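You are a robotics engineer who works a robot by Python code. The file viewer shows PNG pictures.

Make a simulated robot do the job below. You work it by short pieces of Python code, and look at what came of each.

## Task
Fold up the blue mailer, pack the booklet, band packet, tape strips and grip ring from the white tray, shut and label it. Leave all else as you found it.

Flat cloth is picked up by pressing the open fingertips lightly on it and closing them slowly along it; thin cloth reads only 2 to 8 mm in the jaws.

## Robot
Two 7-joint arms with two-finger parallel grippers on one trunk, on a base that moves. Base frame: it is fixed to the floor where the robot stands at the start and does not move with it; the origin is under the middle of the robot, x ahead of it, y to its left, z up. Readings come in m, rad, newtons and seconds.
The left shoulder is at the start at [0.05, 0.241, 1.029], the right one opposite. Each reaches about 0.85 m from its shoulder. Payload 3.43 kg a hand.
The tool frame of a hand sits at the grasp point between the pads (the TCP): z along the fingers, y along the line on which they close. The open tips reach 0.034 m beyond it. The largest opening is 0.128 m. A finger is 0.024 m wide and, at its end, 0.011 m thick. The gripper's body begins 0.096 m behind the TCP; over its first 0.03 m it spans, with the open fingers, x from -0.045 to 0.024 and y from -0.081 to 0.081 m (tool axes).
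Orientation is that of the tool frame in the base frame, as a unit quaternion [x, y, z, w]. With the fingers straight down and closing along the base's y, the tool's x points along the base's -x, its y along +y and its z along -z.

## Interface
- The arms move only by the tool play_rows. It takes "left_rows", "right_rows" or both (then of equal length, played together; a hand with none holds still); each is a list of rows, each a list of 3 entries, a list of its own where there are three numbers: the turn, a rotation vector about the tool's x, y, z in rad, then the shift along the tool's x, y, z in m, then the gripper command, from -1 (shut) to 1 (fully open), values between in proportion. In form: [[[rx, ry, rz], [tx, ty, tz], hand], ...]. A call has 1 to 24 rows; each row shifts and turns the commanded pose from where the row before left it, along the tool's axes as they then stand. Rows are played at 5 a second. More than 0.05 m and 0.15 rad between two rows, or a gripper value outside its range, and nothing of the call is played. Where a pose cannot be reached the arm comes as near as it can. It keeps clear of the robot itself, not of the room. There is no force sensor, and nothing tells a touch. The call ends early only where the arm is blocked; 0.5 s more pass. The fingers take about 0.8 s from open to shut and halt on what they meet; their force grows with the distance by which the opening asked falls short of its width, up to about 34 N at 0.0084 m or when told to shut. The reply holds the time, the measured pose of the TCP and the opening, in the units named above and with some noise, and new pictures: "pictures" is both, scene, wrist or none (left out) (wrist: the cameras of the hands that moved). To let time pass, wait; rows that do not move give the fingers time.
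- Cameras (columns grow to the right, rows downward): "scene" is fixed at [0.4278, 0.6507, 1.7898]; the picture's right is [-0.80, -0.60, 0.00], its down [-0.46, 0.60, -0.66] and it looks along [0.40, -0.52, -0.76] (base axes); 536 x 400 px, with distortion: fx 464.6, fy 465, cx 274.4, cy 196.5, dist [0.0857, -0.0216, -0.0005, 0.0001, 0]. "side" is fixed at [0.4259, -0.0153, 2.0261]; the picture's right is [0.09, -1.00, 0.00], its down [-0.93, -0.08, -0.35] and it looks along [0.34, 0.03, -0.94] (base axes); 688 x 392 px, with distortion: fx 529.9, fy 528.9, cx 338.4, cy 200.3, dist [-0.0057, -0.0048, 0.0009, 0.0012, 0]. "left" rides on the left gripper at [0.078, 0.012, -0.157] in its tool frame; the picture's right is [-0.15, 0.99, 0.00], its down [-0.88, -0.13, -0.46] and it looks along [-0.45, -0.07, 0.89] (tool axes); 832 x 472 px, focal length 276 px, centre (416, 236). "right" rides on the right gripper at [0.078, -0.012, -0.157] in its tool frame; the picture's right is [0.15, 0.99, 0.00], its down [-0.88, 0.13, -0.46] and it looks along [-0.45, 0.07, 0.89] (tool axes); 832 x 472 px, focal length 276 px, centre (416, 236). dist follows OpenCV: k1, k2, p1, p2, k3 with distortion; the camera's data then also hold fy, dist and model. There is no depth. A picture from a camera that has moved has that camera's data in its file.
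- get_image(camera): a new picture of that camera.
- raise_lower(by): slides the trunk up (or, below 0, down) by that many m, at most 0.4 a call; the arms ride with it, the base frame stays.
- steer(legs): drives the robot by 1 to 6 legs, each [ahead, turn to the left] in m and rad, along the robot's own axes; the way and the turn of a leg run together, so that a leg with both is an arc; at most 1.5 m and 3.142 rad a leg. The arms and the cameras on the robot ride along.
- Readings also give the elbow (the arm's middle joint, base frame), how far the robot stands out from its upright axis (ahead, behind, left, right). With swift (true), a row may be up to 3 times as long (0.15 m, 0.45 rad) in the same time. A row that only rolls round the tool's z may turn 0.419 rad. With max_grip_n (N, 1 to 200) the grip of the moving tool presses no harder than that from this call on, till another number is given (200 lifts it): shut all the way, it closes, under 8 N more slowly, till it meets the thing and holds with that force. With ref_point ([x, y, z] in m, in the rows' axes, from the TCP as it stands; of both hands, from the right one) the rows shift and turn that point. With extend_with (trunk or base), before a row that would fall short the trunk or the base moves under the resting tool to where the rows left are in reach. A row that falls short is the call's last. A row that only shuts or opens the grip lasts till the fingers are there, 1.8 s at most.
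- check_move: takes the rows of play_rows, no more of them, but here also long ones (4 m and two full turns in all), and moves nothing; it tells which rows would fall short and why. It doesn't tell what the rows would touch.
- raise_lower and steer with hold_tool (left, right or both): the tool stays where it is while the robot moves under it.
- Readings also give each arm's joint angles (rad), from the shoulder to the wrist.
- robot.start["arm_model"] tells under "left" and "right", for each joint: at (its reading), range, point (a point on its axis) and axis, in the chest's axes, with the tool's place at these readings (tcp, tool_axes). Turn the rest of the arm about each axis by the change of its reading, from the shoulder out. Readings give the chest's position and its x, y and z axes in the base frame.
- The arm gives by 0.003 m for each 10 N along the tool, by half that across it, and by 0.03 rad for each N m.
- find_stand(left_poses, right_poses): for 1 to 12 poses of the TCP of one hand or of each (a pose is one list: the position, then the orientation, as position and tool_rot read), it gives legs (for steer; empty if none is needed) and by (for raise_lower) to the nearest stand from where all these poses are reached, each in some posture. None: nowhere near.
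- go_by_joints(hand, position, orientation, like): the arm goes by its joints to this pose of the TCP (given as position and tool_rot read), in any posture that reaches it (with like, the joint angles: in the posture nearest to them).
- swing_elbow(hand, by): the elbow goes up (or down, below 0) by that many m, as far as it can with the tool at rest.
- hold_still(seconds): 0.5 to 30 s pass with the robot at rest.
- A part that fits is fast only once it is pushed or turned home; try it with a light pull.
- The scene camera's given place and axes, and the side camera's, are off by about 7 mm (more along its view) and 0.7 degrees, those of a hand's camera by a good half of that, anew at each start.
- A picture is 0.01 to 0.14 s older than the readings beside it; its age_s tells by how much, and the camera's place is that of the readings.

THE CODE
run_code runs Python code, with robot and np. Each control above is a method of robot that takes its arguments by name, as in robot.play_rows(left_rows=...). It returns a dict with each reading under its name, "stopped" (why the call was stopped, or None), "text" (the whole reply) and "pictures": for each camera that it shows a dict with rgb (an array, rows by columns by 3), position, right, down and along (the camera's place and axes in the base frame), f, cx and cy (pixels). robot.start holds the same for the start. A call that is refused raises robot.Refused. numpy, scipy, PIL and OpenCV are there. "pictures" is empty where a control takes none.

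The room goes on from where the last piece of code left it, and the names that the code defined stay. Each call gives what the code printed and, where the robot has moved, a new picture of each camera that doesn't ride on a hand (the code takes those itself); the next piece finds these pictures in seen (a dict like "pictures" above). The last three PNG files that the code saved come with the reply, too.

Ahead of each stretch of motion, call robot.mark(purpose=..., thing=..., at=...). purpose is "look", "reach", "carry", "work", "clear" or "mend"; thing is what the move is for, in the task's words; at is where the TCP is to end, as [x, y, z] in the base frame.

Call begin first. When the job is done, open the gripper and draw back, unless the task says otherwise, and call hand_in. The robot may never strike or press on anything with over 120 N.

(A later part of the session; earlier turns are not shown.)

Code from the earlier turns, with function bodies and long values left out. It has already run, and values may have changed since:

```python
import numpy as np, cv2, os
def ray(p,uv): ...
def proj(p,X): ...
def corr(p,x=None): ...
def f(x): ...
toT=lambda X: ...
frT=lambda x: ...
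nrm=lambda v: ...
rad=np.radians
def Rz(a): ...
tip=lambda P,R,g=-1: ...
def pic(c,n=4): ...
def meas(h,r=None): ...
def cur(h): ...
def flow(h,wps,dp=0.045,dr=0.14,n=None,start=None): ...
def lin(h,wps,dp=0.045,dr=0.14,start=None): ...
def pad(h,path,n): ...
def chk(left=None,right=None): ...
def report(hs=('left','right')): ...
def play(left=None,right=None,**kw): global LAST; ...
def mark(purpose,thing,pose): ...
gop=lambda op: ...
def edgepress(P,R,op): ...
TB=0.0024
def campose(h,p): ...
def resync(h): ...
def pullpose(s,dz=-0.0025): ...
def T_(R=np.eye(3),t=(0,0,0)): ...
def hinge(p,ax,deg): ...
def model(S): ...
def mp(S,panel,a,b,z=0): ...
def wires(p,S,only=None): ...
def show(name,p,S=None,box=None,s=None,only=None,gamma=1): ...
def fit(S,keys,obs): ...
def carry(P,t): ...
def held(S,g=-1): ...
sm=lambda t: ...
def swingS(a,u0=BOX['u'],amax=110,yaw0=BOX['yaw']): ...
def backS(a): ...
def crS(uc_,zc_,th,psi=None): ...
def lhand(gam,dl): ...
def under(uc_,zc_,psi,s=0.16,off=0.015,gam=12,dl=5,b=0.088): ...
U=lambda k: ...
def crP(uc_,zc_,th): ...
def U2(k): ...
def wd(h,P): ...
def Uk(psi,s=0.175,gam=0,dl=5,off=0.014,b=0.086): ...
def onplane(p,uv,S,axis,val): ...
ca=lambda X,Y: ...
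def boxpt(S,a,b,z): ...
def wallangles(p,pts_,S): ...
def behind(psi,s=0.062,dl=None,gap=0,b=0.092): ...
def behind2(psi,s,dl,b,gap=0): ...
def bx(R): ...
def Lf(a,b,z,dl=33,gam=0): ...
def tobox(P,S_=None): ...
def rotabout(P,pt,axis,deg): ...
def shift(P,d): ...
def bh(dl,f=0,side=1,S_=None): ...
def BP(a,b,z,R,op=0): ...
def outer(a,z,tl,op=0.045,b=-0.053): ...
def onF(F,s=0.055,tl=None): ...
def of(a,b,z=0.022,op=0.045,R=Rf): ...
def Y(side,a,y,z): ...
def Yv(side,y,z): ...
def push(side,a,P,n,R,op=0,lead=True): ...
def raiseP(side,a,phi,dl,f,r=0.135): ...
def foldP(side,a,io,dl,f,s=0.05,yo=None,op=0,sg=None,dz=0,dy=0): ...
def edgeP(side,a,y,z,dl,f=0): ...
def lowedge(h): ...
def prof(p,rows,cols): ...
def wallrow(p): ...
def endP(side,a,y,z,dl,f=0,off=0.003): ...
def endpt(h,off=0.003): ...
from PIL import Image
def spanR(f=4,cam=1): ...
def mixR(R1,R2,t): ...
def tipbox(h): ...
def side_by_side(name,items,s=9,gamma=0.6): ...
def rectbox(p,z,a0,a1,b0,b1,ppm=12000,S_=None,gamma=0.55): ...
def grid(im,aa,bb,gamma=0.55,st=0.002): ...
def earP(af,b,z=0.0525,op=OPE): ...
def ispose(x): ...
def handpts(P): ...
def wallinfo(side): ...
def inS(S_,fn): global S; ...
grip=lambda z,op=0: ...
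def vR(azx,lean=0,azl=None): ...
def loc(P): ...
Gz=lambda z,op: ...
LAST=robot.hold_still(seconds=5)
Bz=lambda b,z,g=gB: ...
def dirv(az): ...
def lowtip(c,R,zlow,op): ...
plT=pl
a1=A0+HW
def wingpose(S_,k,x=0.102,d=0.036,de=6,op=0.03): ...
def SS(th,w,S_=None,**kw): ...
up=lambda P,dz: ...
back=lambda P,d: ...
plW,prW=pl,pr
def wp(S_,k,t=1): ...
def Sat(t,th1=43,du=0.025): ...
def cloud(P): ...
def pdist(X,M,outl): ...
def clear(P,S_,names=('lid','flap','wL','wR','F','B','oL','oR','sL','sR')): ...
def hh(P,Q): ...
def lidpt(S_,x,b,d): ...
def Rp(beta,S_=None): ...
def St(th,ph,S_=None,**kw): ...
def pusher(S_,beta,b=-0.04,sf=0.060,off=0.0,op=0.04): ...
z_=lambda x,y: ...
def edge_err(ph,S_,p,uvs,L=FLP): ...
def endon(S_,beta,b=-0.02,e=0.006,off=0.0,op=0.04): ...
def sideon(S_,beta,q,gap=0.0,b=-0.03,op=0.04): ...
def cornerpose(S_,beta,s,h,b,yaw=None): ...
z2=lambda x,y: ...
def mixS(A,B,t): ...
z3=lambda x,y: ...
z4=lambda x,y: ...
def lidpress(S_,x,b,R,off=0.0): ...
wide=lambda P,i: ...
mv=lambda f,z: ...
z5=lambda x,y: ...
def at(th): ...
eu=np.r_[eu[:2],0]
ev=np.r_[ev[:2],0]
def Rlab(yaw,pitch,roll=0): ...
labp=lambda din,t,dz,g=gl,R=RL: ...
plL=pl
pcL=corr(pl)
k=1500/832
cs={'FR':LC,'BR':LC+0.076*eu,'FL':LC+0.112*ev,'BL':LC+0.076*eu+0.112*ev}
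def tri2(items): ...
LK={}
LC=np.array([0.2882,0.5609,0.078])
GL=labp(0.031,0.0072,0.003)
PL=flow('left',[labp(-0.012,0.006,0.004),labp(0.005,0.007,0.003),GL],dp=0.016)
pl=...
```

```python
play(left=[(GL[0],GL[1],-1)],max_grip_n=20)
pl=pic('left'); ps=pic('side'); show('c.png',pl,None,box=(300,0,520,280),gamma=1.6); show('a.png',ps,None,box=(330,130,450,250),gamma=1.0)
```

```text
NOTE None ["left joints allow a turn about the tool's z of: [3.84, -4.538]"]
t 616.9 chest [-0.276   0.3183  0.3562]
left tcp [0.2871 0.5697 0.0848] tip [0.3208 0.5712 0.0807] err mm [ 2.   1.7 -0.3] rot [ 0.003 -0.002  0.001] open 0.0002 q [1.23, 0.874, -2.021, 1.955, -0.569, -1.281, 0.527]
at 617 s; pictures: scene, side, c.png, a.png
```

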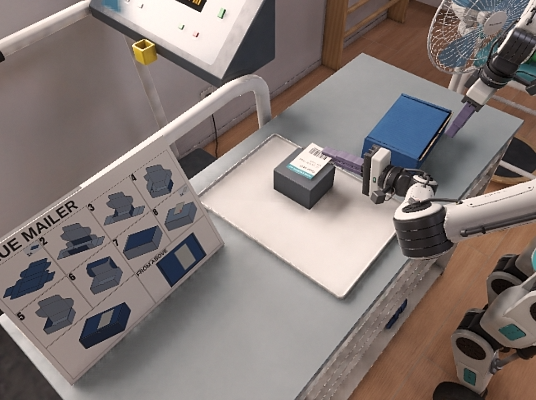

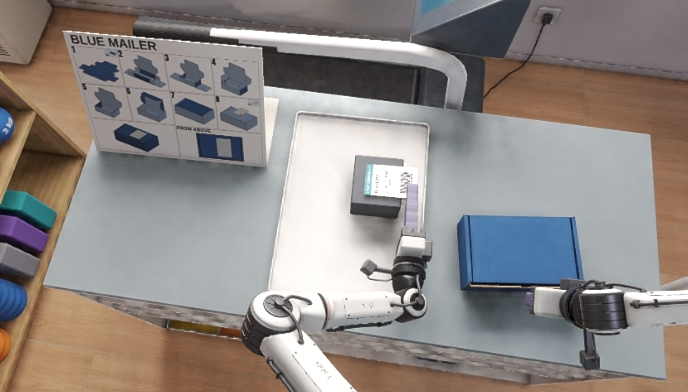

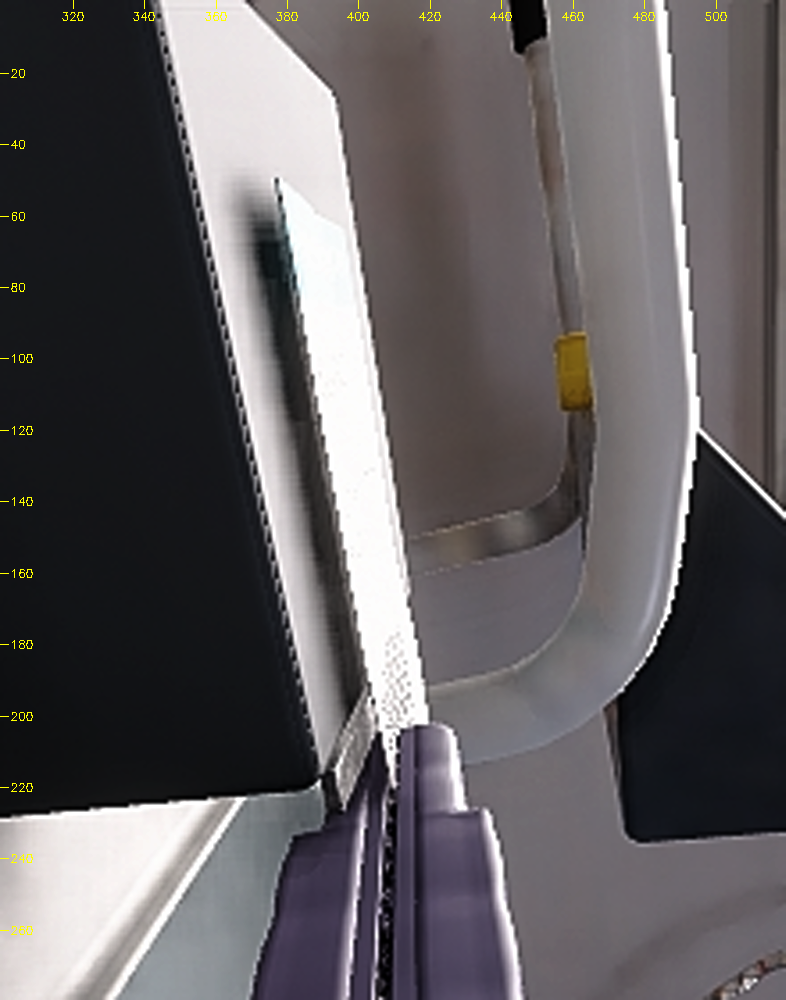

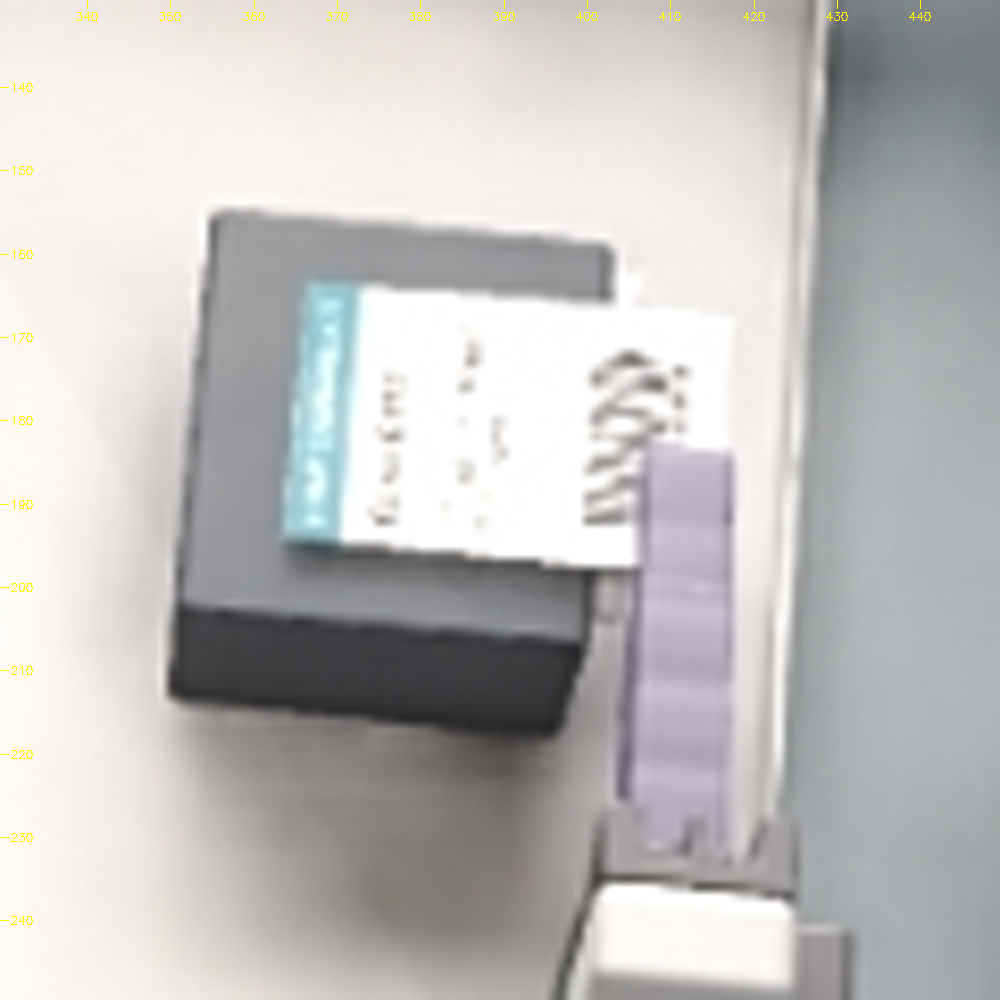

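```python
S=St(-1.4,92)
p,R=meas('left'); tp=p+0.034*R[:,2]
LT={n:((X-tp)@R) for n,X in LK.items()}; print({n:x.round(4) for n,x in LT.items()})
LX0,LX1,LZ0,LZ1=-0.0088,0.1045,-0.0325,0.044
def labcorners(P):
    t=P[0]+0.034*P[1][:,2]; return np.array([t+x*P[1][:,0]+z*P[1][:,2] for x,z in ((LX0,LZ0),(LX0,LZ1),(LX1,LZ1),(LX1,LZ0))])
def lidz(S_,a): return tobox(mp(S_,'lid',a1,0,-TB/2),S_)[2]+(tobox(mp(S_,'lid',a1,0),S_)[0]-a)*np.tan(rad(180-S_['B']-S_['lid']))
def laypose(S_,pitch,dz,a=0.0,b=-0.0196,roll=1.5,g=-1):
    "label's right long edge dz above the place where it is to lie"
    R=Rlab(S_['yaw']-90,pitch,roll); e=boxpt(S_,a,b-(LZ1-LZ0)/2,lidz(S_,a)+dz)
    return tip(e-(LX0+LX1)/2*R[:,0]-LZ1*R[:,2],R,g)
for pitch in (14,17,20):
    P=laypose(S,pitch,0.0); print(pitch,clear(P,S,('lid',)),clear(P,S,('oL','sL')),cloud(P)[:,2].min().round(3),[tobox(c).round(4).tolist() for c in labcorners(P)])
HL=laypose(S,18,0.025)
cL=cur('left'); R1=cL[1]; R2=HL[1]
w=[shift(cL,[0,-0.008,0.02]),tip([0.305,0.52,0.135],mixR(R1,R2,0.12),-1),tip([0.25,0.42,0.145],mixR(R1,R2,0.55),-1),tip(boxpt(S,-0.04,0.012,0.135),mixR(R1,R2,0.93),-1),HL]
PL=flow('left',w,dp=0.03,dr=0.11)
RRp=vR(180+S['yaw'],22,-90+S['yaw'])
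HR=tip(boxpt(S,0.0,-0.085,0.135),RRp,-1)
PR=flow('right',[tip(boxpt(S,-0.095,-0.05,0.125),mixR(cur('right')[1],RRp,0.3),-1),HR],n=len(PL))
print([clear(p,S) for p in PL]); print([round(float(labcorners(p)[:,2].min()),3) for p in PL]); print([hh(a,b) for a,b in zip(PL,PR)],[round(float(wd('left',p)),3) for p in PL])
ok=chk(left=PL+[laypose(S,18,0)],right=PR+[HR])
```

```text
{'FR': array([-0.0089, -0.0071, -0.0325]), 'BR': array([-0.0089,  0.0028,  0.0446]), 'FL': array([ 0.104 , -0.0057, -0.0323]), 'BL': array([0.1044, 0.0041, 0.0427])}
14 lid -0 sL 3 0.039 [[-0.0566, 0.0167, 0.0944], [-0.0566, -0.0575, 0.0759], [0.0566, -0.0582, 0.0787], [0.0566, 0.016, 0.0972]]
17 lid 2 sL 5 0.049 [[-0.0566, 0.0157, 0.0982], [-0.0566, -0.0574, 0.0759], [0.0566, -0.0583, 0.0787], [0.0566, 0.0149, 0.1011]]
20 lid 5 sL 8 0.059 [[-0.0566, 0.0145, 0.1021], [-0.0566, -0.0573, 0.0759], [0.0566, -0.0584, 0.0787], [0.0566, 0.0135, 0.1049]]
['sL 60', 'sL 64', 'sL 67', 'oL 59', 'oL 53', 'sL 53', 'sL 54', 'sL 54', 'sL 55', 'lid 55', 'lid 54', 'lid 53', 'lid 50', 'oL 38', 'sL 14']
[0.102, 0.122, 0.13, 0.133, 0.135, 0.136, 0.136, 0.135, 0.134, 0.133, 0.131, 0.128, 0.125, 0.12, 0.101]
[165, 158, 161, 166, 168, 172, 175, 176, 157, 135, 117, 105, 93, 79, 62] [0.357, 0.338, 0.327, 0.322, 0.321, 0.322, 0.325, 0.33, 0.335, 0.339, 0.342, 0.348, 0.358, 0.376, 0.398]
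check(16 rows): every row is in reach
at 617 s; pictures: scene, side
```

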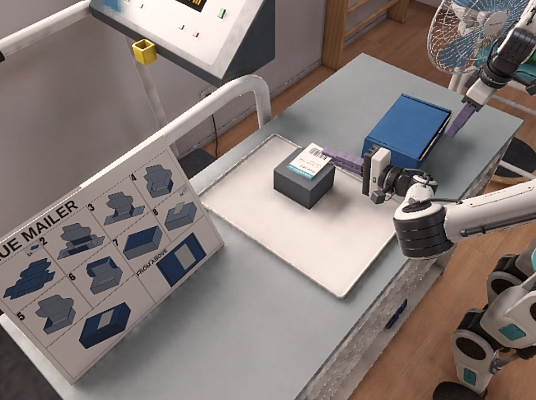

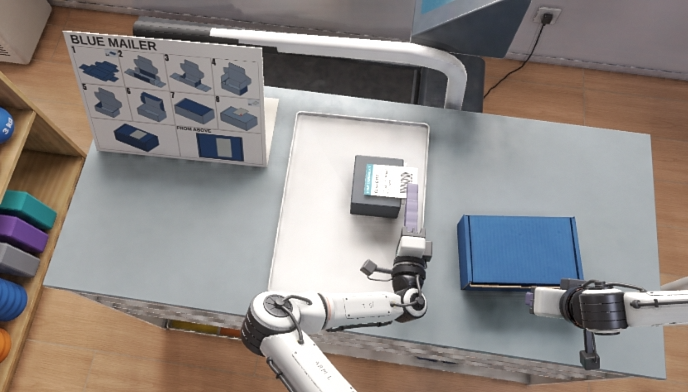

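```python
HL=laypose(S,20,0.022); R2=HL[1]
w=[shift(cL,[0,-0.008,0.02]),tip([0.305,0.52,0.135],mixR(R1,R2,0.12),-1),tip([0.25,0.42,0.145],mixR(R1,R2,0.55),-1),tip(boxpt(S,-0.04,0.012,0.135),mixR(R1,R2,0.93),-1),HL]
PL=flow('left',w,dp=0.03,dr=0.11)
RRp=vR(180+S['yaw'],24,-90+S['yaw'])
HR=tip(boxpt(S,0.0,-0.08,0.13),RRp,-1)
PR=flow('right',[tip(boxpt(S,-0.095,-0.05,0.125),mixR(cur('right')[1],RRp,0.3),-1),HR],n=len(PL))
if chk(left=PL,right=PR):
    mark('carry','label',laypose(S,20,0)); play(left=PL,right=PR)
    pl=pic('left'); pr=pic('right'); ps=pic('side')
    def drawlab(name,p,P,box,S_=None,gamma=0.8):
        H_,W_=p['rgb'].shape[:2]; s=min(1500/(box[2]-box[0]),1000/(box[3]-box[1]))
        q=dict(p); im=p['rgb'].copy(); q['rgb']=im
        show(name,q,S_,box=box,gamma=gamma,only=['lid','F','sL','sR'])
        im=np.array(Image.open(name)); c=np.array([proj(corr(p),frT(x))[0] for x in P]); c=((c+0.5-box[:2])*s).round().astype(np.int32)
        cv2.polylines(im,[c],True,(0,255,0),1,cv2.LINE_AA); Image.fromarray(im).save(name)
    m=meas('left'); LCn=labcorners((m[0],m[1],-1))
    drawlab('b.png',pr,LCn,(200,0,760,330),S); drawlab('a.png',ps,LCn,(440,190,620,320),S); drawlab('c.png',pl,LCn,(250,0,560,280),S)
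```

```text
check(15 rows): every row is in reach
NOTE None ["left joints allow a turn about the tool's z of: [3.491, -4.189]", "right joints allow a turn about the tool's z of: [2.618, -3.665]"]
t 620.6 chest [-0.2757  0.3183  0.3565]
left tcp [0.1634 0.3352 0.1242] tip [0.1677 0.3036 0.1126] err mm [ 1.6 -1.  -0.6] rot [ 0.    -0.002  0.003] open 0.0004 q [1.007, 0.855, -1.354, 1.857, -0.935, 0.527, 0.387]
right tcp [0.2243 0.2365 0.1613] tip [0.2225 0.2505 0.1304] err mm [0.7 2.8 0.2] rot [ 0.009 -0.002  0.003] open 0.0 q [1.784, 0.648, -1.813, 1.566, 2.065, -1.168, 0.698]
at 621 s; pictures: scene, side, b.png, a.png, c.png
```

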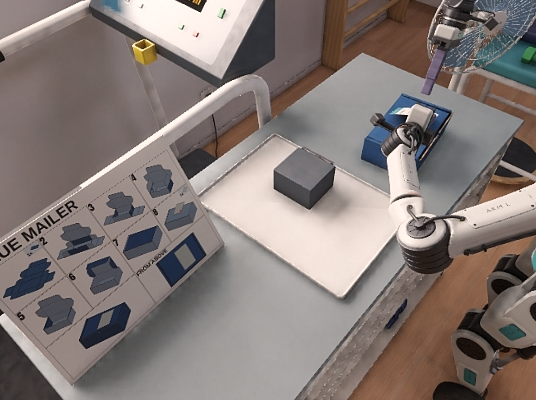

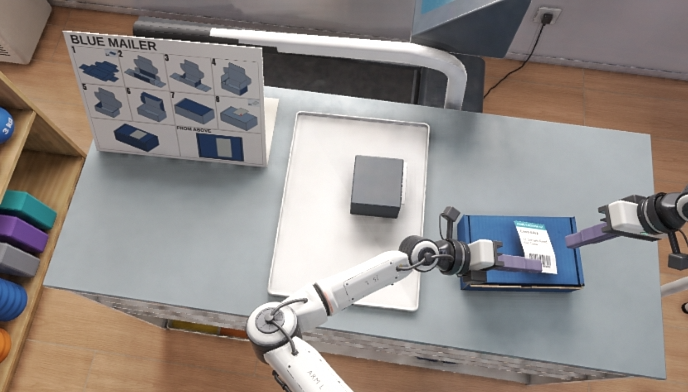

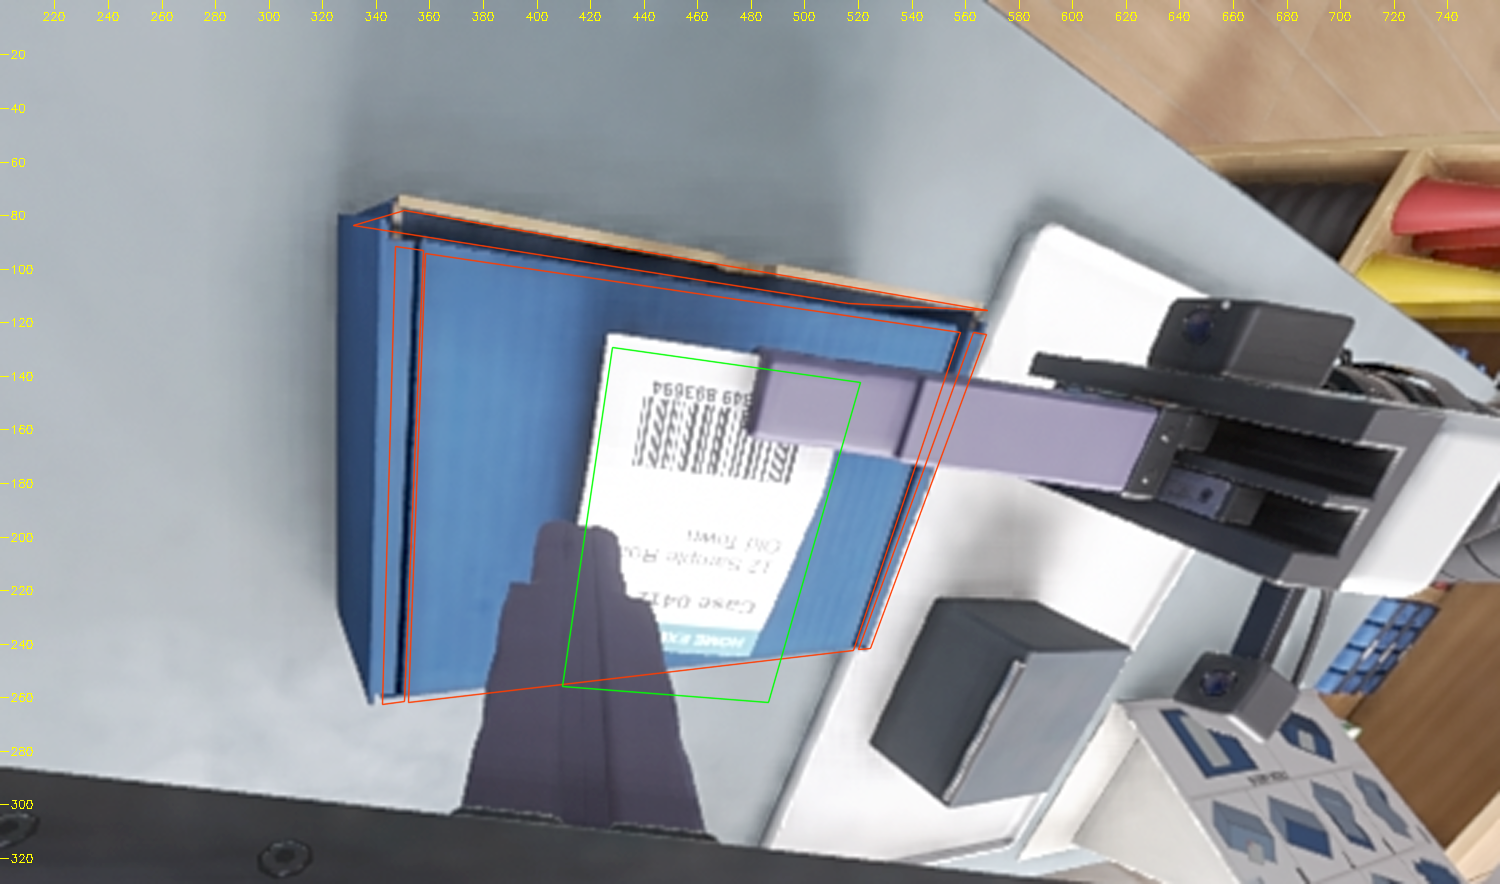

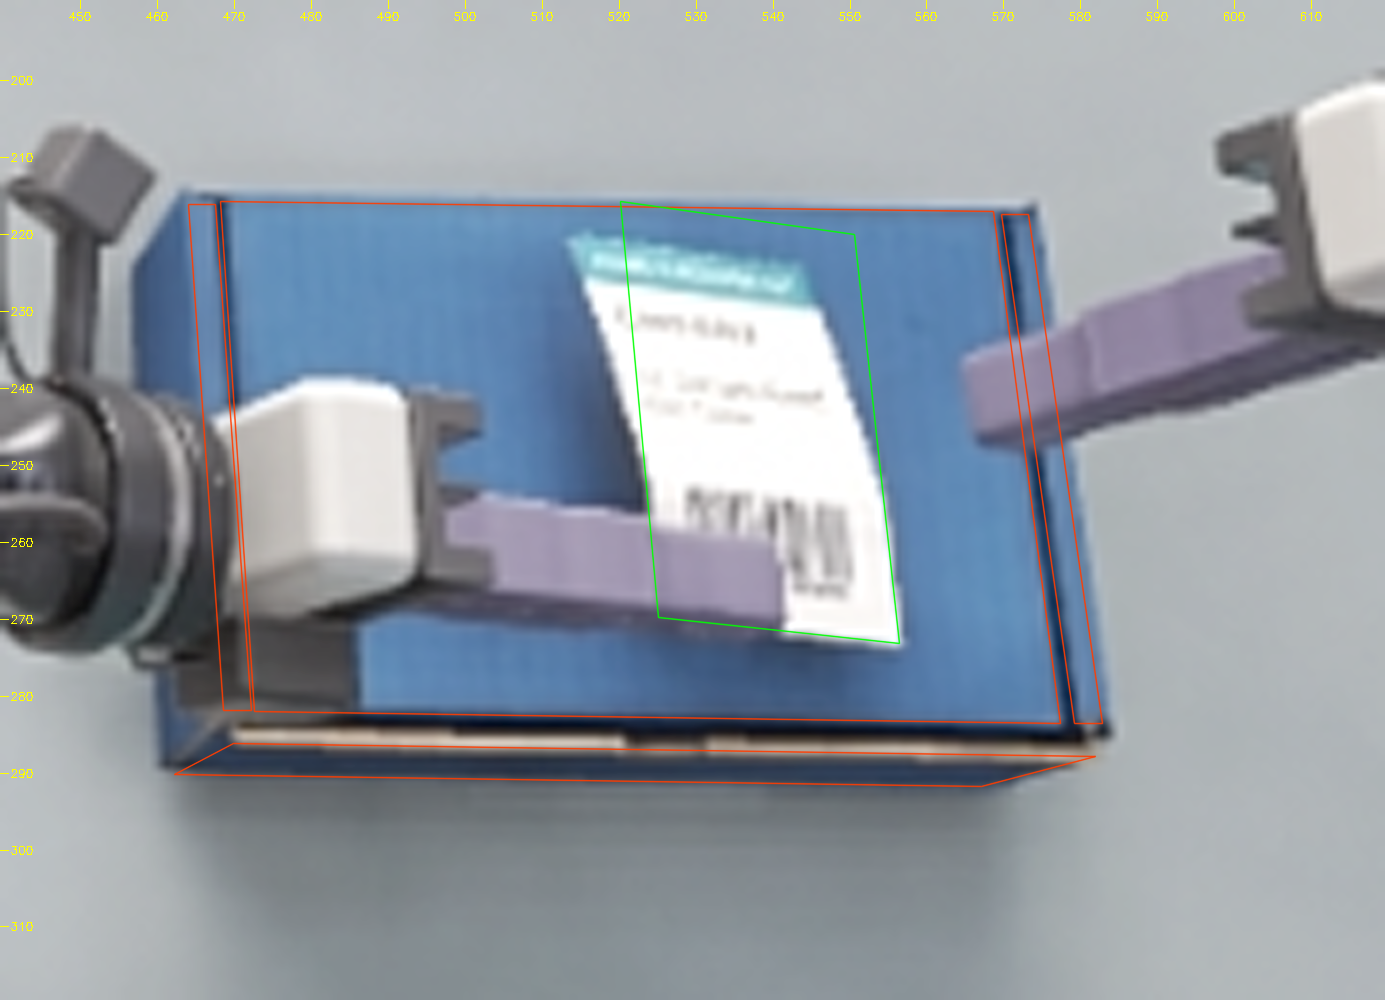

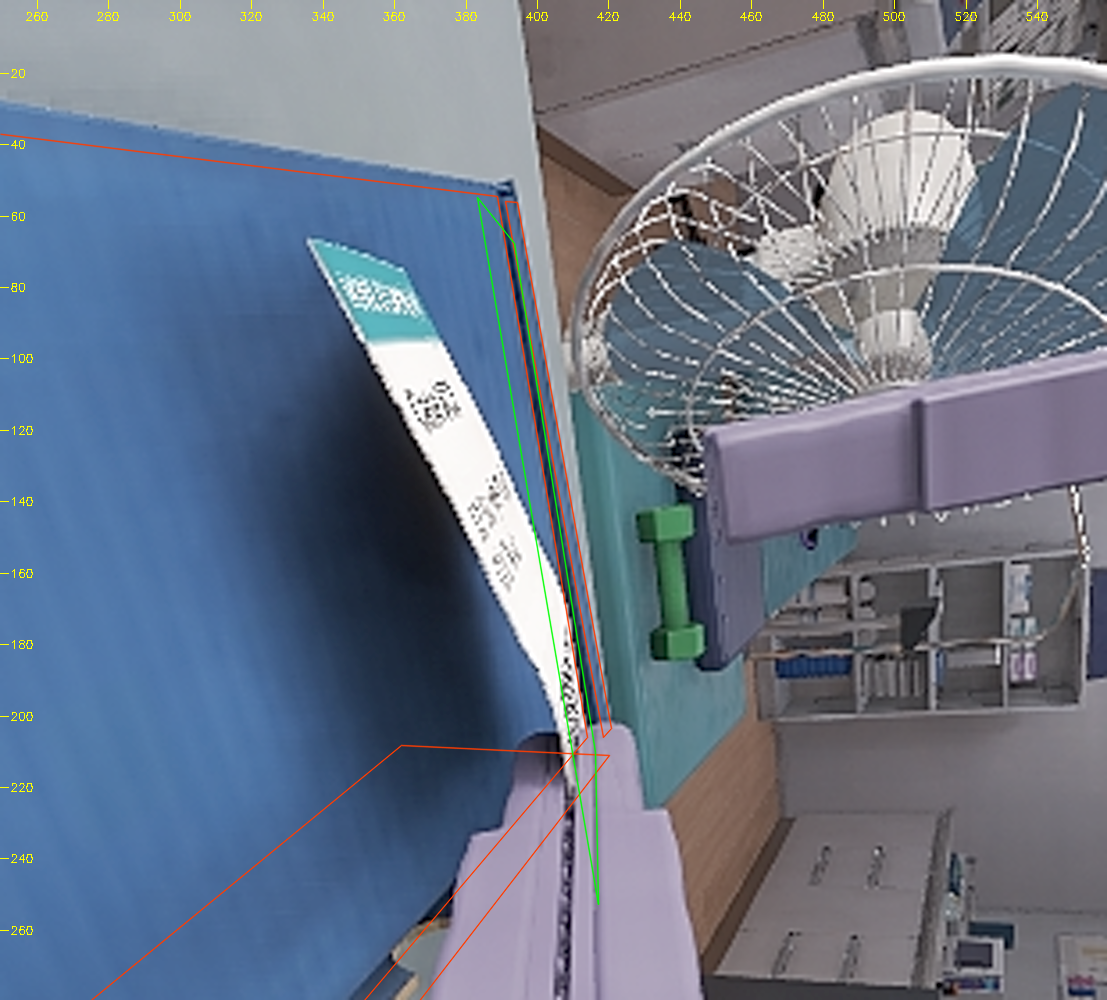

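```python
zb=lambda x,y:(200+x/(1500/560),y/(1500/560)); za=lambda x,y:(440+x/(1385/180),190+y/(1385/180)); zc=lambda x,y:(250+x/(1107/310),y/(1107/310))
for n,it in {'far-left':[(ps,za(566,238)),(pl,zc(306,238)),(pr,zb(748,655))],'far-right':[(ps,za(802,263)),(pl,zc(403,269))],'near-right':[(ps,za(903,646)),(pr,zb(608,333))],
             'lid back-right':[(ps,za(1001,208)),(pl,zc(497,187)),(pr,zb(404,694))],'lid front-right':[(ps,za(1063,724)),(pr,zb(424,239))],'lid front-left':[(ps,za(253,712)),(pr,zb(957,322))],'lid back-left':[(ps,za(224,196)),(pr,zb(850,648))]}.items():
    X,e=tri2(it); print(n,tobox(X).round(4),e)
print([tobox(c).round(4).tolist() for c in LCn])
```

```text
far-left [0.055  0.0201 0.1027] [0.3, 5.5, 1.6]
far-right [ 0.0571 -0.0542  0.0767] [0.2, 0.9]
near-right [-0.0576 -0.0601  0.0977] [0.4, 1.0]
lid back-right [ 0.073  -0.1099  0.0774] [0.7, 2.6, 2.4]
lid front-right [-0.0737 -0.1085  0.077 ] [0.4, 1.3]
lid front-left [-0.0732  0.107   0.0731] [0.6, 1.1]
lid back-left [0.073  0.1061 0.0779] [0.3, 0.5]
[[-0.0552, 0.0133, 0.1235], [-0.0549, -0.0586, 0.0973], [0.0583, -0.0592, 0.1003], [0.058, 0.0127, 0.1265]]
at 621 s; pictures: none, as the robot has not moved
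```

```python
PLd=laypose(S,20,0.0008,b=-0.0186)
PL=flow('left',[PLd],dp=0.008)
HR2=tip(boxpt(S,0.005,-0.058,0.105),RRp,-1)
PR=flow('right',[HR2],n=len(PL))
print([hh(a,b) for a,b in zip(PL,PR)])
if chk(left=PL,right=PR):
    play(left=PL,right=PR)
    pl=pic('left'); pr=pic('right'); ps=pic('side')
    m=meas('left'); LCn=labcorners((m[0],m[1],-1))
    drawlab('b.png',pr,LCn,(280,40,640,300),S); drawlab('a.png',ps,LCn,(440,190,620,320),S); drawlab('c.png',pl,LCn,(250,0,560,280),S)
    print([tobox(c).round(4).tolist() for c in LCn])
```

```text
[51, 46, 42]
check(3 rows): every row is in reach
NOTE None ["left joints allow a turn about the tool's z of: [3.491, -4.189]", "right joints allow a turn about the tool's z of: [2.618, -3.665]"]
t 621.7 chest [-0.276   0.3184  0.3565]
left tcp [0.1629 0.3364 0.1024] tip [0.1673 0.3047 0.0908] err mm [ 1.1 -0.8 -1.2] rot [ 0.    -0.003  0.006] open 0.0004 q [0.951, 0.843, -1.344, 1.826, -0.925, 0.525, 0.321]
right tcp [0.2254 0.2578 0.1372] tip [0.2236 0.2718 0.1063] err mm [-0.3  1.7  1.1] rot [ 0.009 -0.002  0.003] open 0.0 q [1.733, 0.586, -1.822, 1.545, 2.028, -1.114, 0.726]
[[-0.0556, 0.0145, 0.1016], [-0.0551, -0.0574, 0.0755], [0.0581, -0.0577, 0.0786], [0.0576, 0.0142, 0.1047]]
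at 622 s; pictures: scene, side, b.png, a.png, c.png
```

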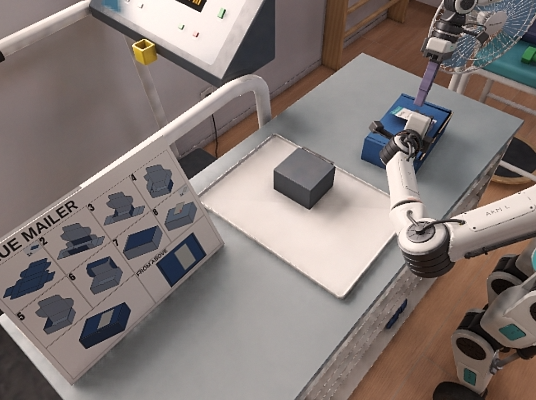

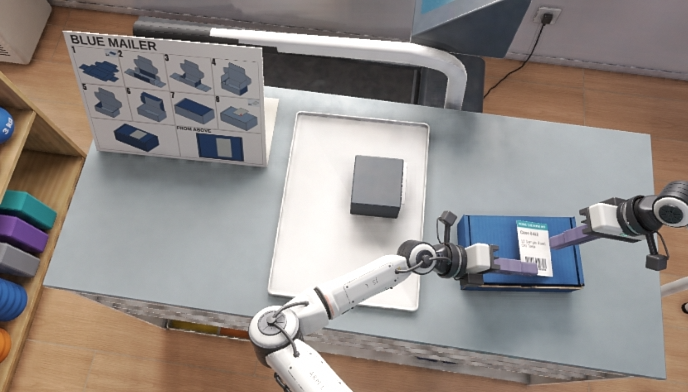

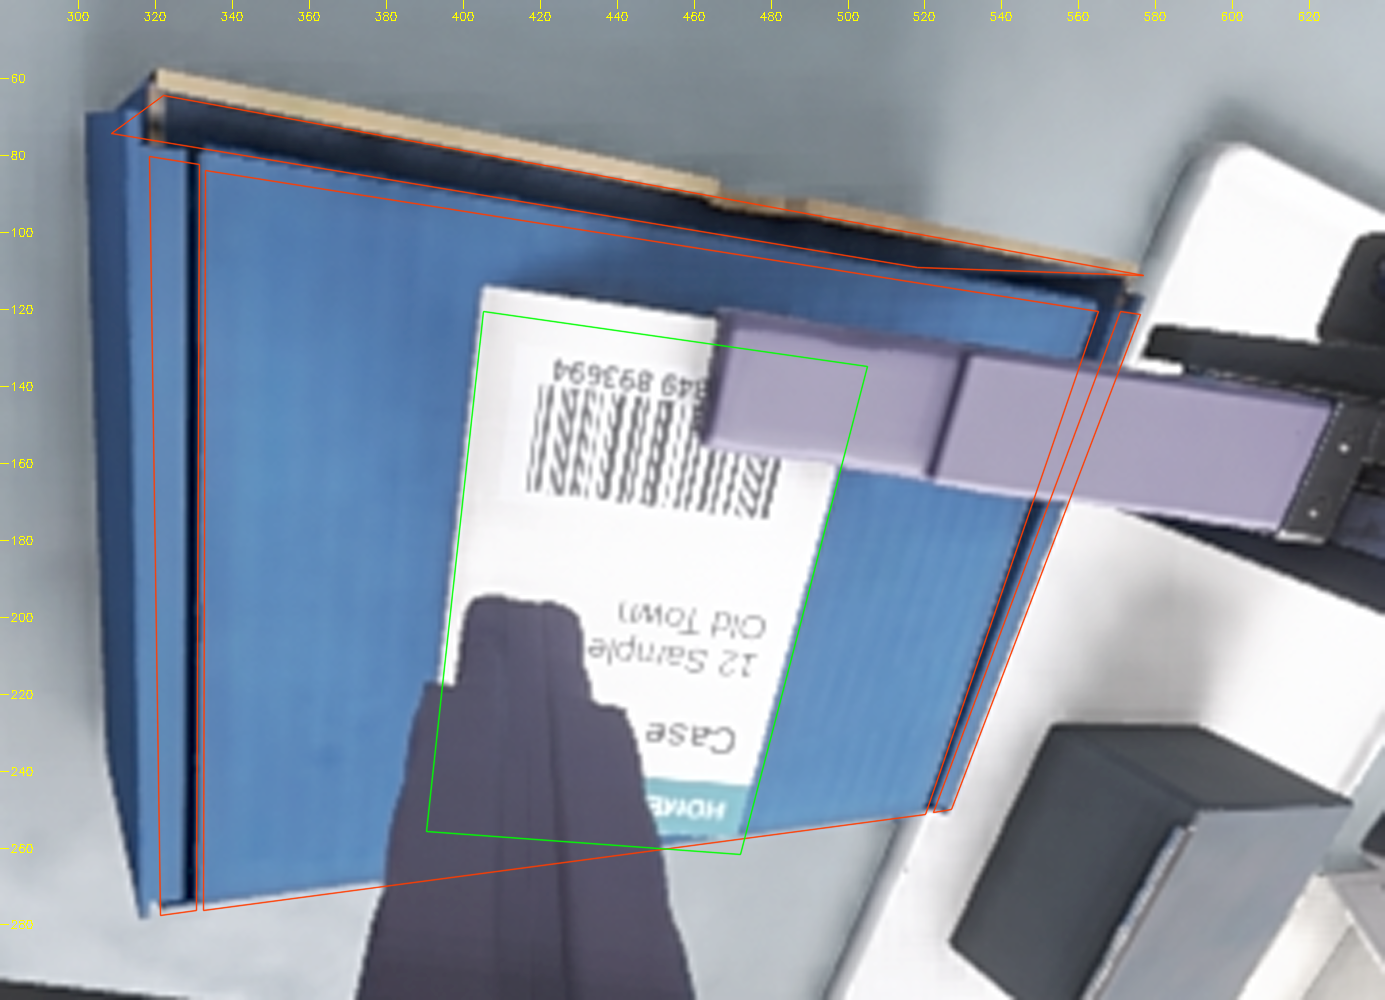

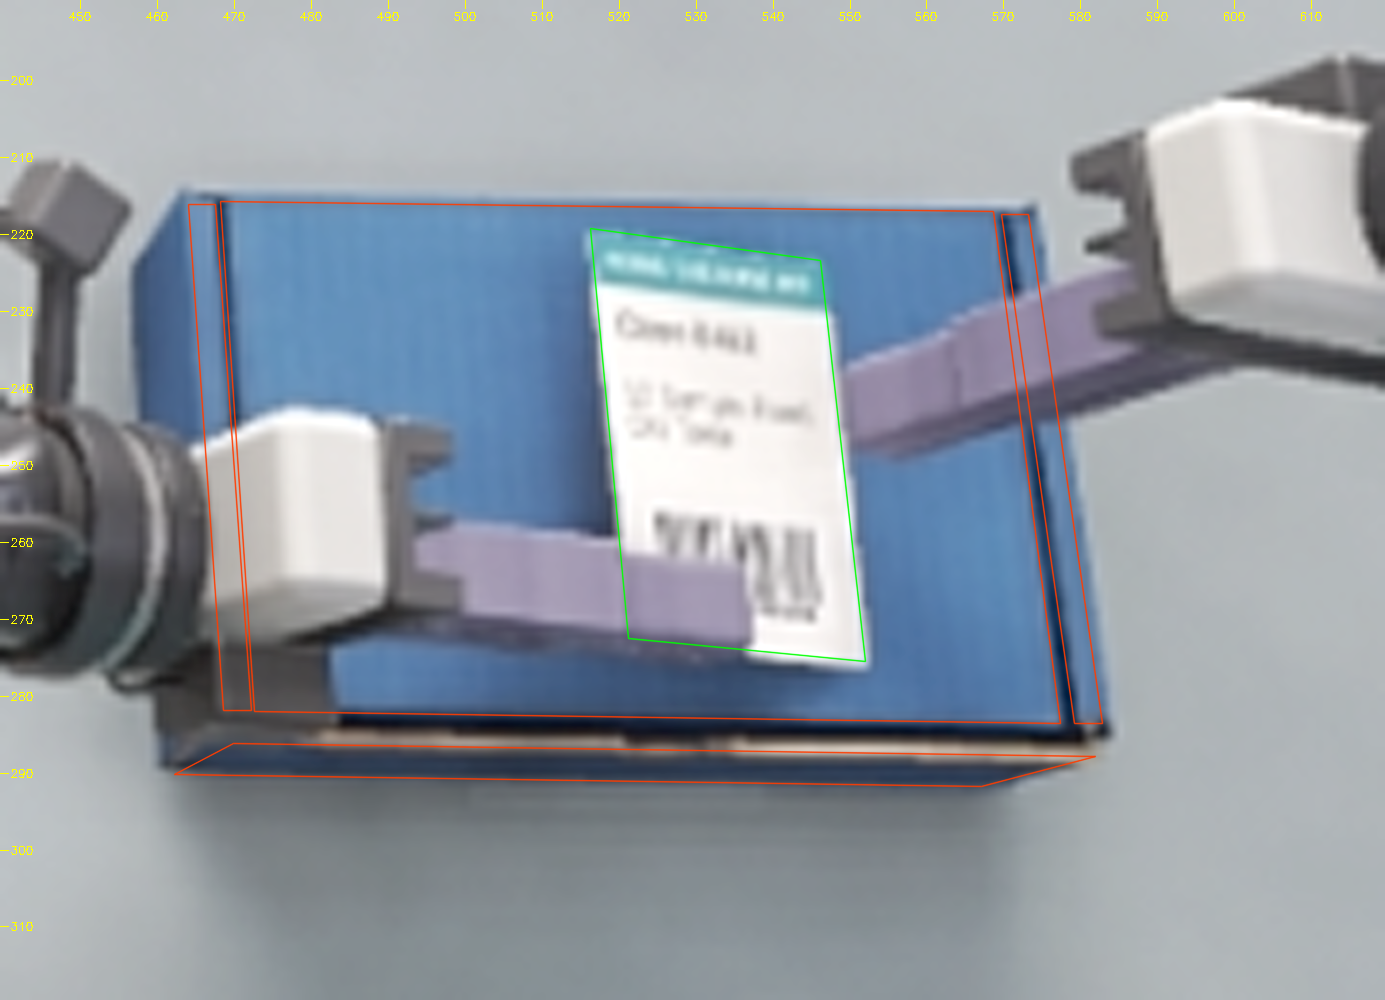

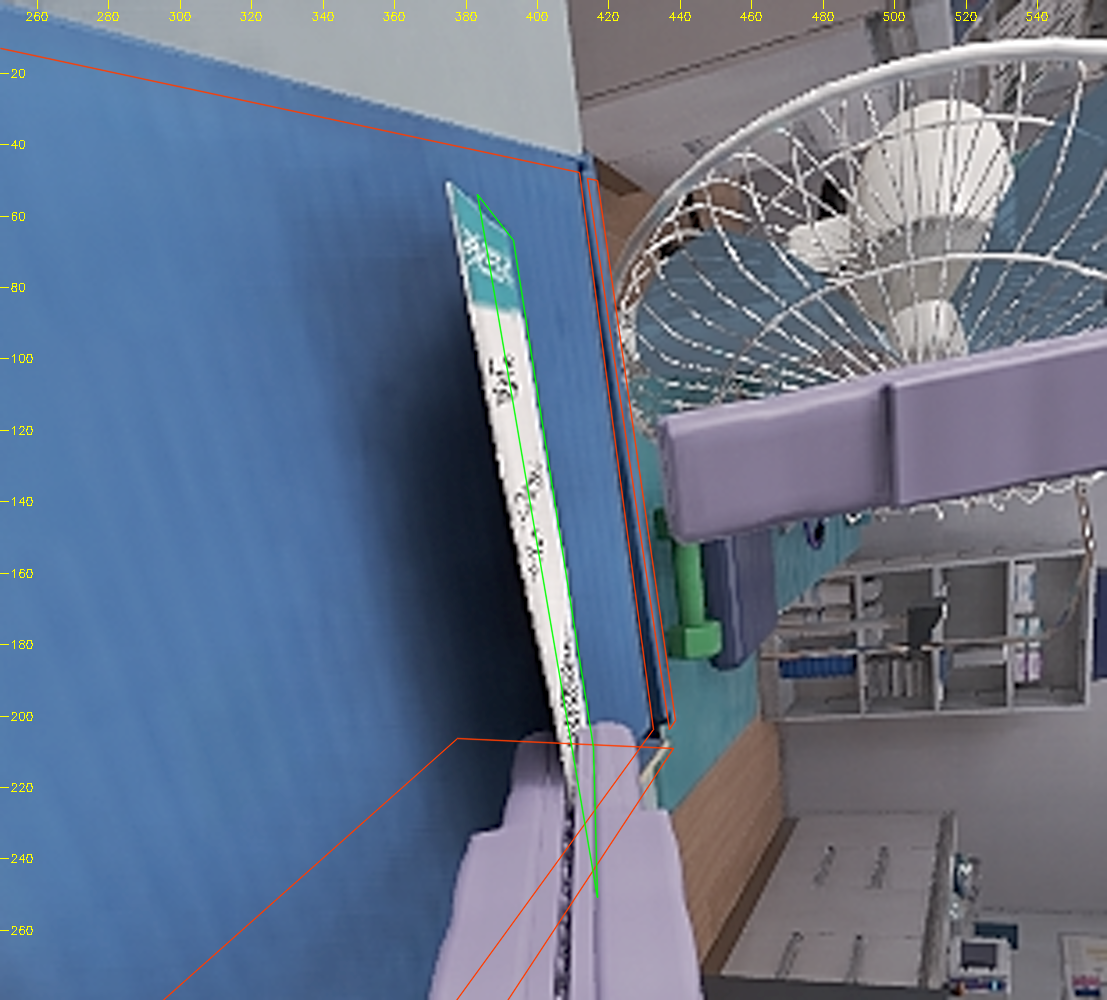

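```python
PIN=tip(boxpt(S,-0.034,-0.0465,0.0792),RRp,-1)
PR=flow('right',[shift(PIN,[0,0,0.010]),PIN],dp=0.011)
print([hh(cur('left'),b) for b in PR])
if chk(right=PR):
    mark('work','label',PIN); play(right=PR)
    pl=pic('left'); pr=pic('right')
    m=meas('left'); LCn=labcorners((m[0],m[1],-1))
    drawlab('b.png',pr,LCn,(280,100,640,330),S); drawlab('c.png',pl,LCn,(250,0,560,280),S); print(tipbox('right'))
```

```text
[34, 27, 21, 19, 20, 23]
check(6 rows): every row is in reach
NOTE None ["right joints allow a turn about the tool's z of: [2.618, -3.84]"]
t 623.3 chest [-0.278   0.3193  0.3574]
right tcp [0.1847 0.2653 0.1121] tip [0.183  0.2792 0.0811] err mm [-0.8  2.9  1.8] rot [ 0.007 -0.004  0.   ] open 0.0 q [1.728, 0.634, -1.874, 1.724, 1.95, -1.005, 0.843]
[-0.0343 -0.0434  0.0811]
at 623 s; pictures: scene, side, b.png, c.png
```

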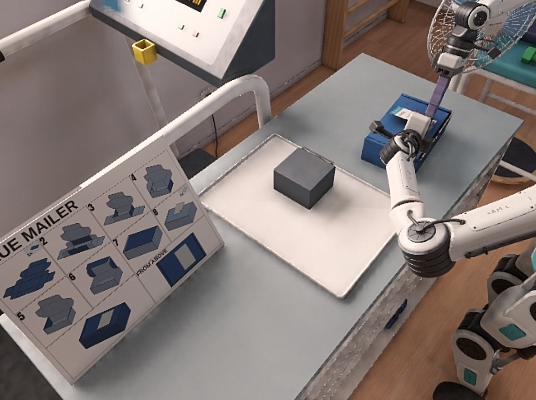

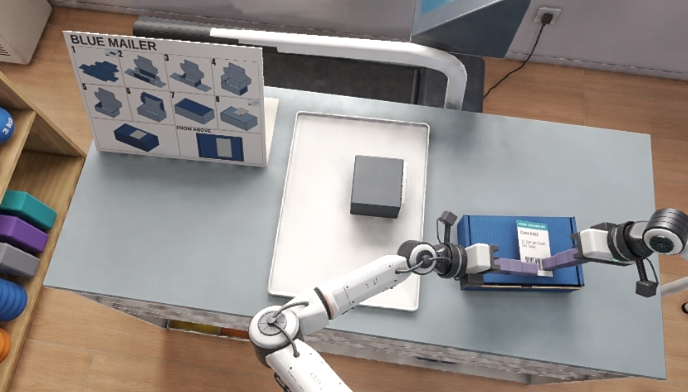

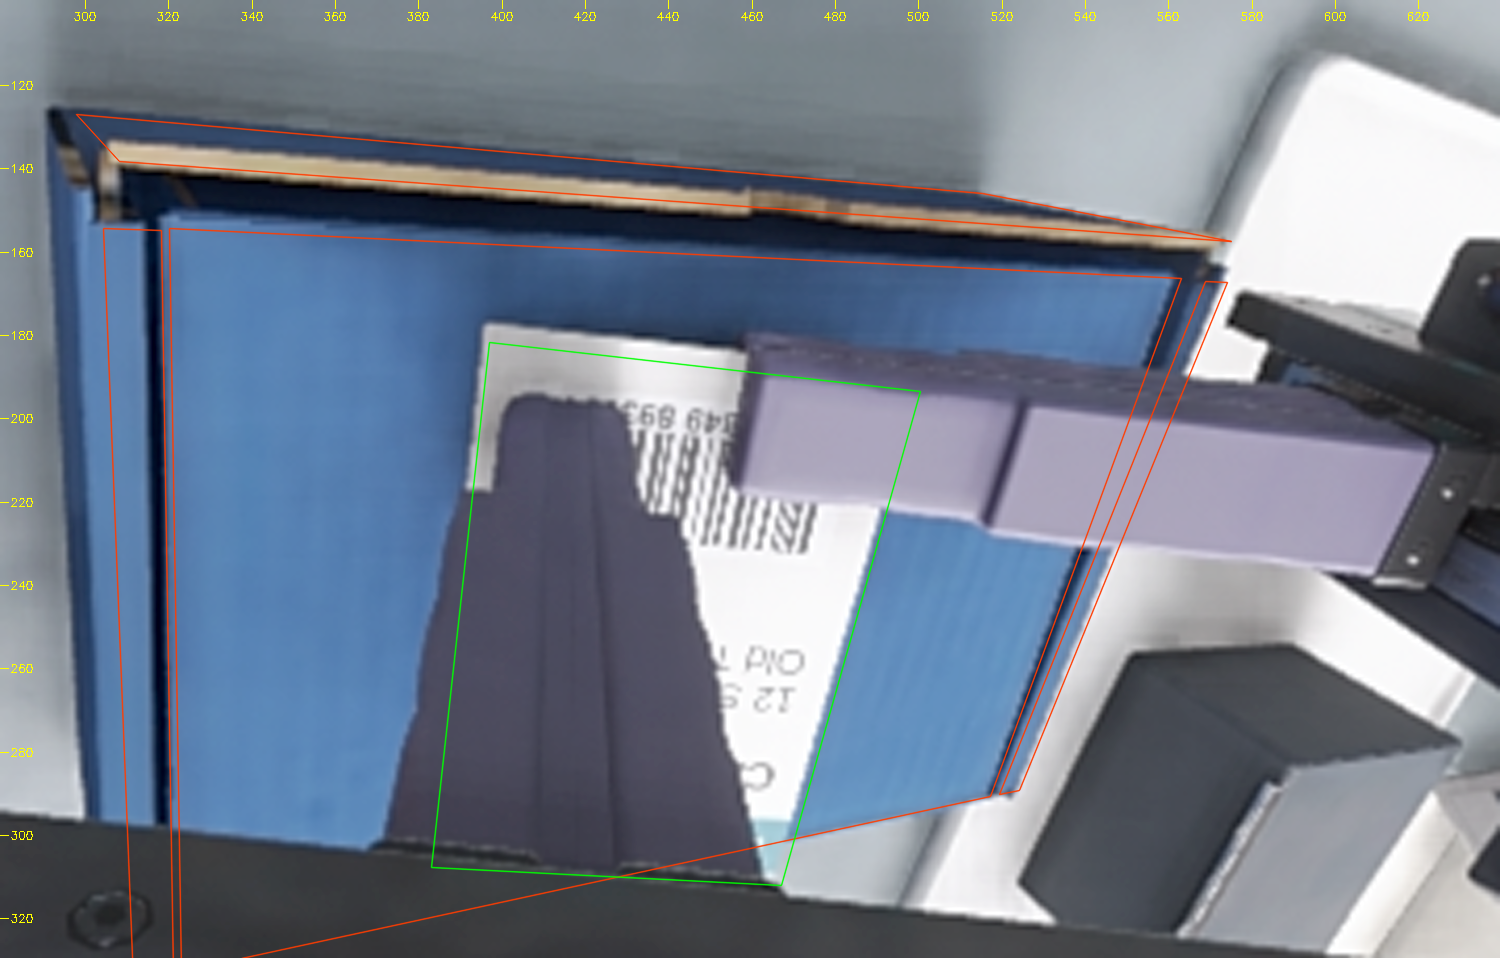

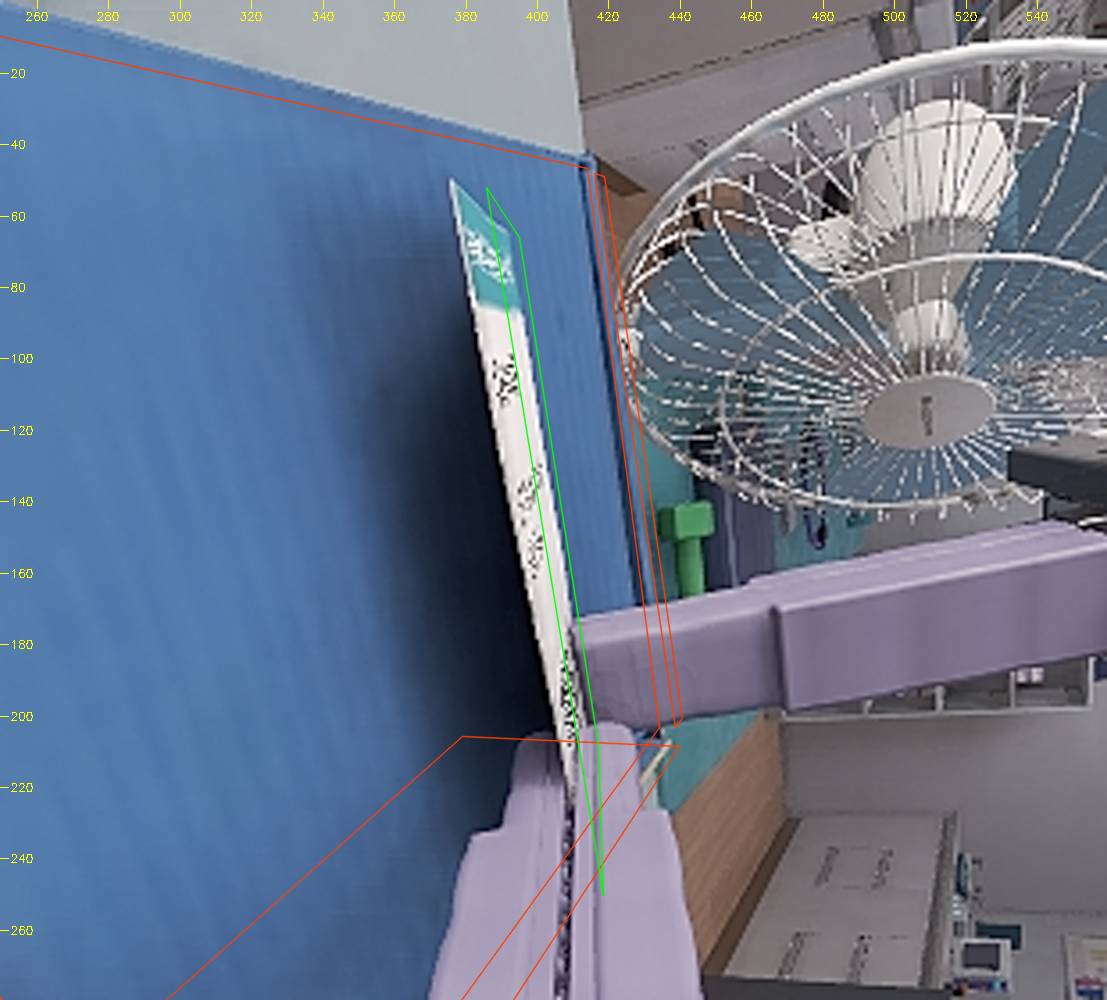

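```python
cL=cur('left'); dB=Rz(rad(S['yaw']))@[0,1,0]; g8=gop(0.008)
O=(cL[0]+[0,0,0.003],cL[1],g8)
END_L=(cL[0]+0.13*dB+[0,0,0.075],cL[1],gop(0.07))
mark('clear','label',END_L)
play(left=[O,O,O])
print(LAST['left_opening'])
if LAST['left_opening']>0.005:
    PL=[shift(O,d*dB+[0,0,z]) for d,z in ((0.008,0),(0.018,0),(0.03,0),(0.045,0.001),(0.065,0.008))]
    PL+=flow('left',[(cL[0]+0.095*dB+[0,0,0.04],cL[1],g8),END_L],dp=0.03,start=PL[-1])
    PR=[shift(PIN,[0,0,-z]) for z in (0.0005,0.001,0.002,0.003)]
    if chk(left=PL,right=PR):
        play(left=PL,right=PR)
        pl=pic('left'); pr=pic('right'); ps=pic('side')
        TG=np.array([boxpt(S,a,-0.0196+b,lidz(S,a)) for a,b in ((-0.0566,0.0382),(-0.0566,-0.0382),(0.0566,-0.0382),(0.0566,0.0382))])
        drawlab('b.png',pr,TG,(280,100,640,330),S); drawlab('a.png',ps,TG,(440,190,620,320),S); drawlab('c.png',pl,TG,(200,20,480,260),S); print(tipbox('right'))
```

```text
NOTE None ["left joints allow a turn about the tool's z of: [3.491, -4.189]"]
t 624.5 chest [-0.2778  0.3195  0.3573]
left tcp [0.1629 0.3364 0.1056] tip [0.1672 0.3048 0.0939] err mm [ 1.1 -0.8 -1. ] rot [ 0.003 -0.002  0.003] open 0.0015 q [0.962, 0.848, -1.349, 1.834, -0.932, 0.524, 0.337]
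0.0015
at 625 s; pictures: scene, side
```

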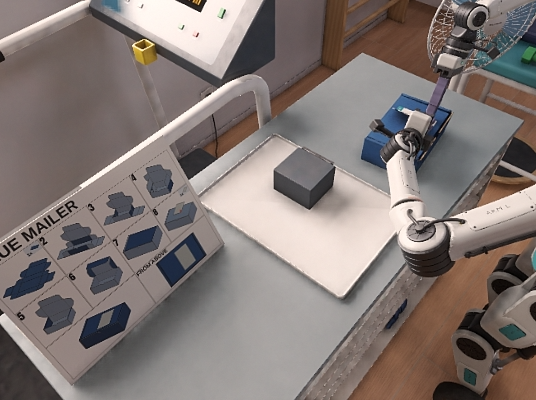

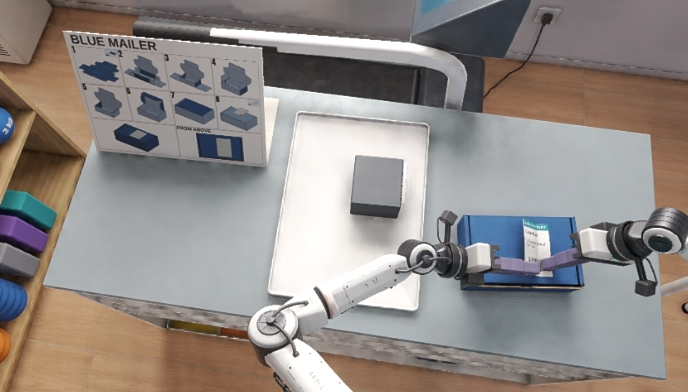

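```python
r=robot.hold_still(seconds=0.6); print(r['left_opening']); LAST=r
pl=pic('left'); pr=pic('right'); ps=pic('side')
drawlab('b.png',pr,LCn,(280,100,640,330),S); drawlab('a.png',ps,LCn,(440,190,620,320),S); drawlab('c.png',pl,LCn,(250,0,560,280),S); print(tipbox('right'),tipbox('left'))
```

```text
0.0078
[-0.0344 -0.0436  0.0793] [-0.0466 -0.016   0.0939]
at 625 s; pictures: scene, side, b.png, a.png, c.png
```

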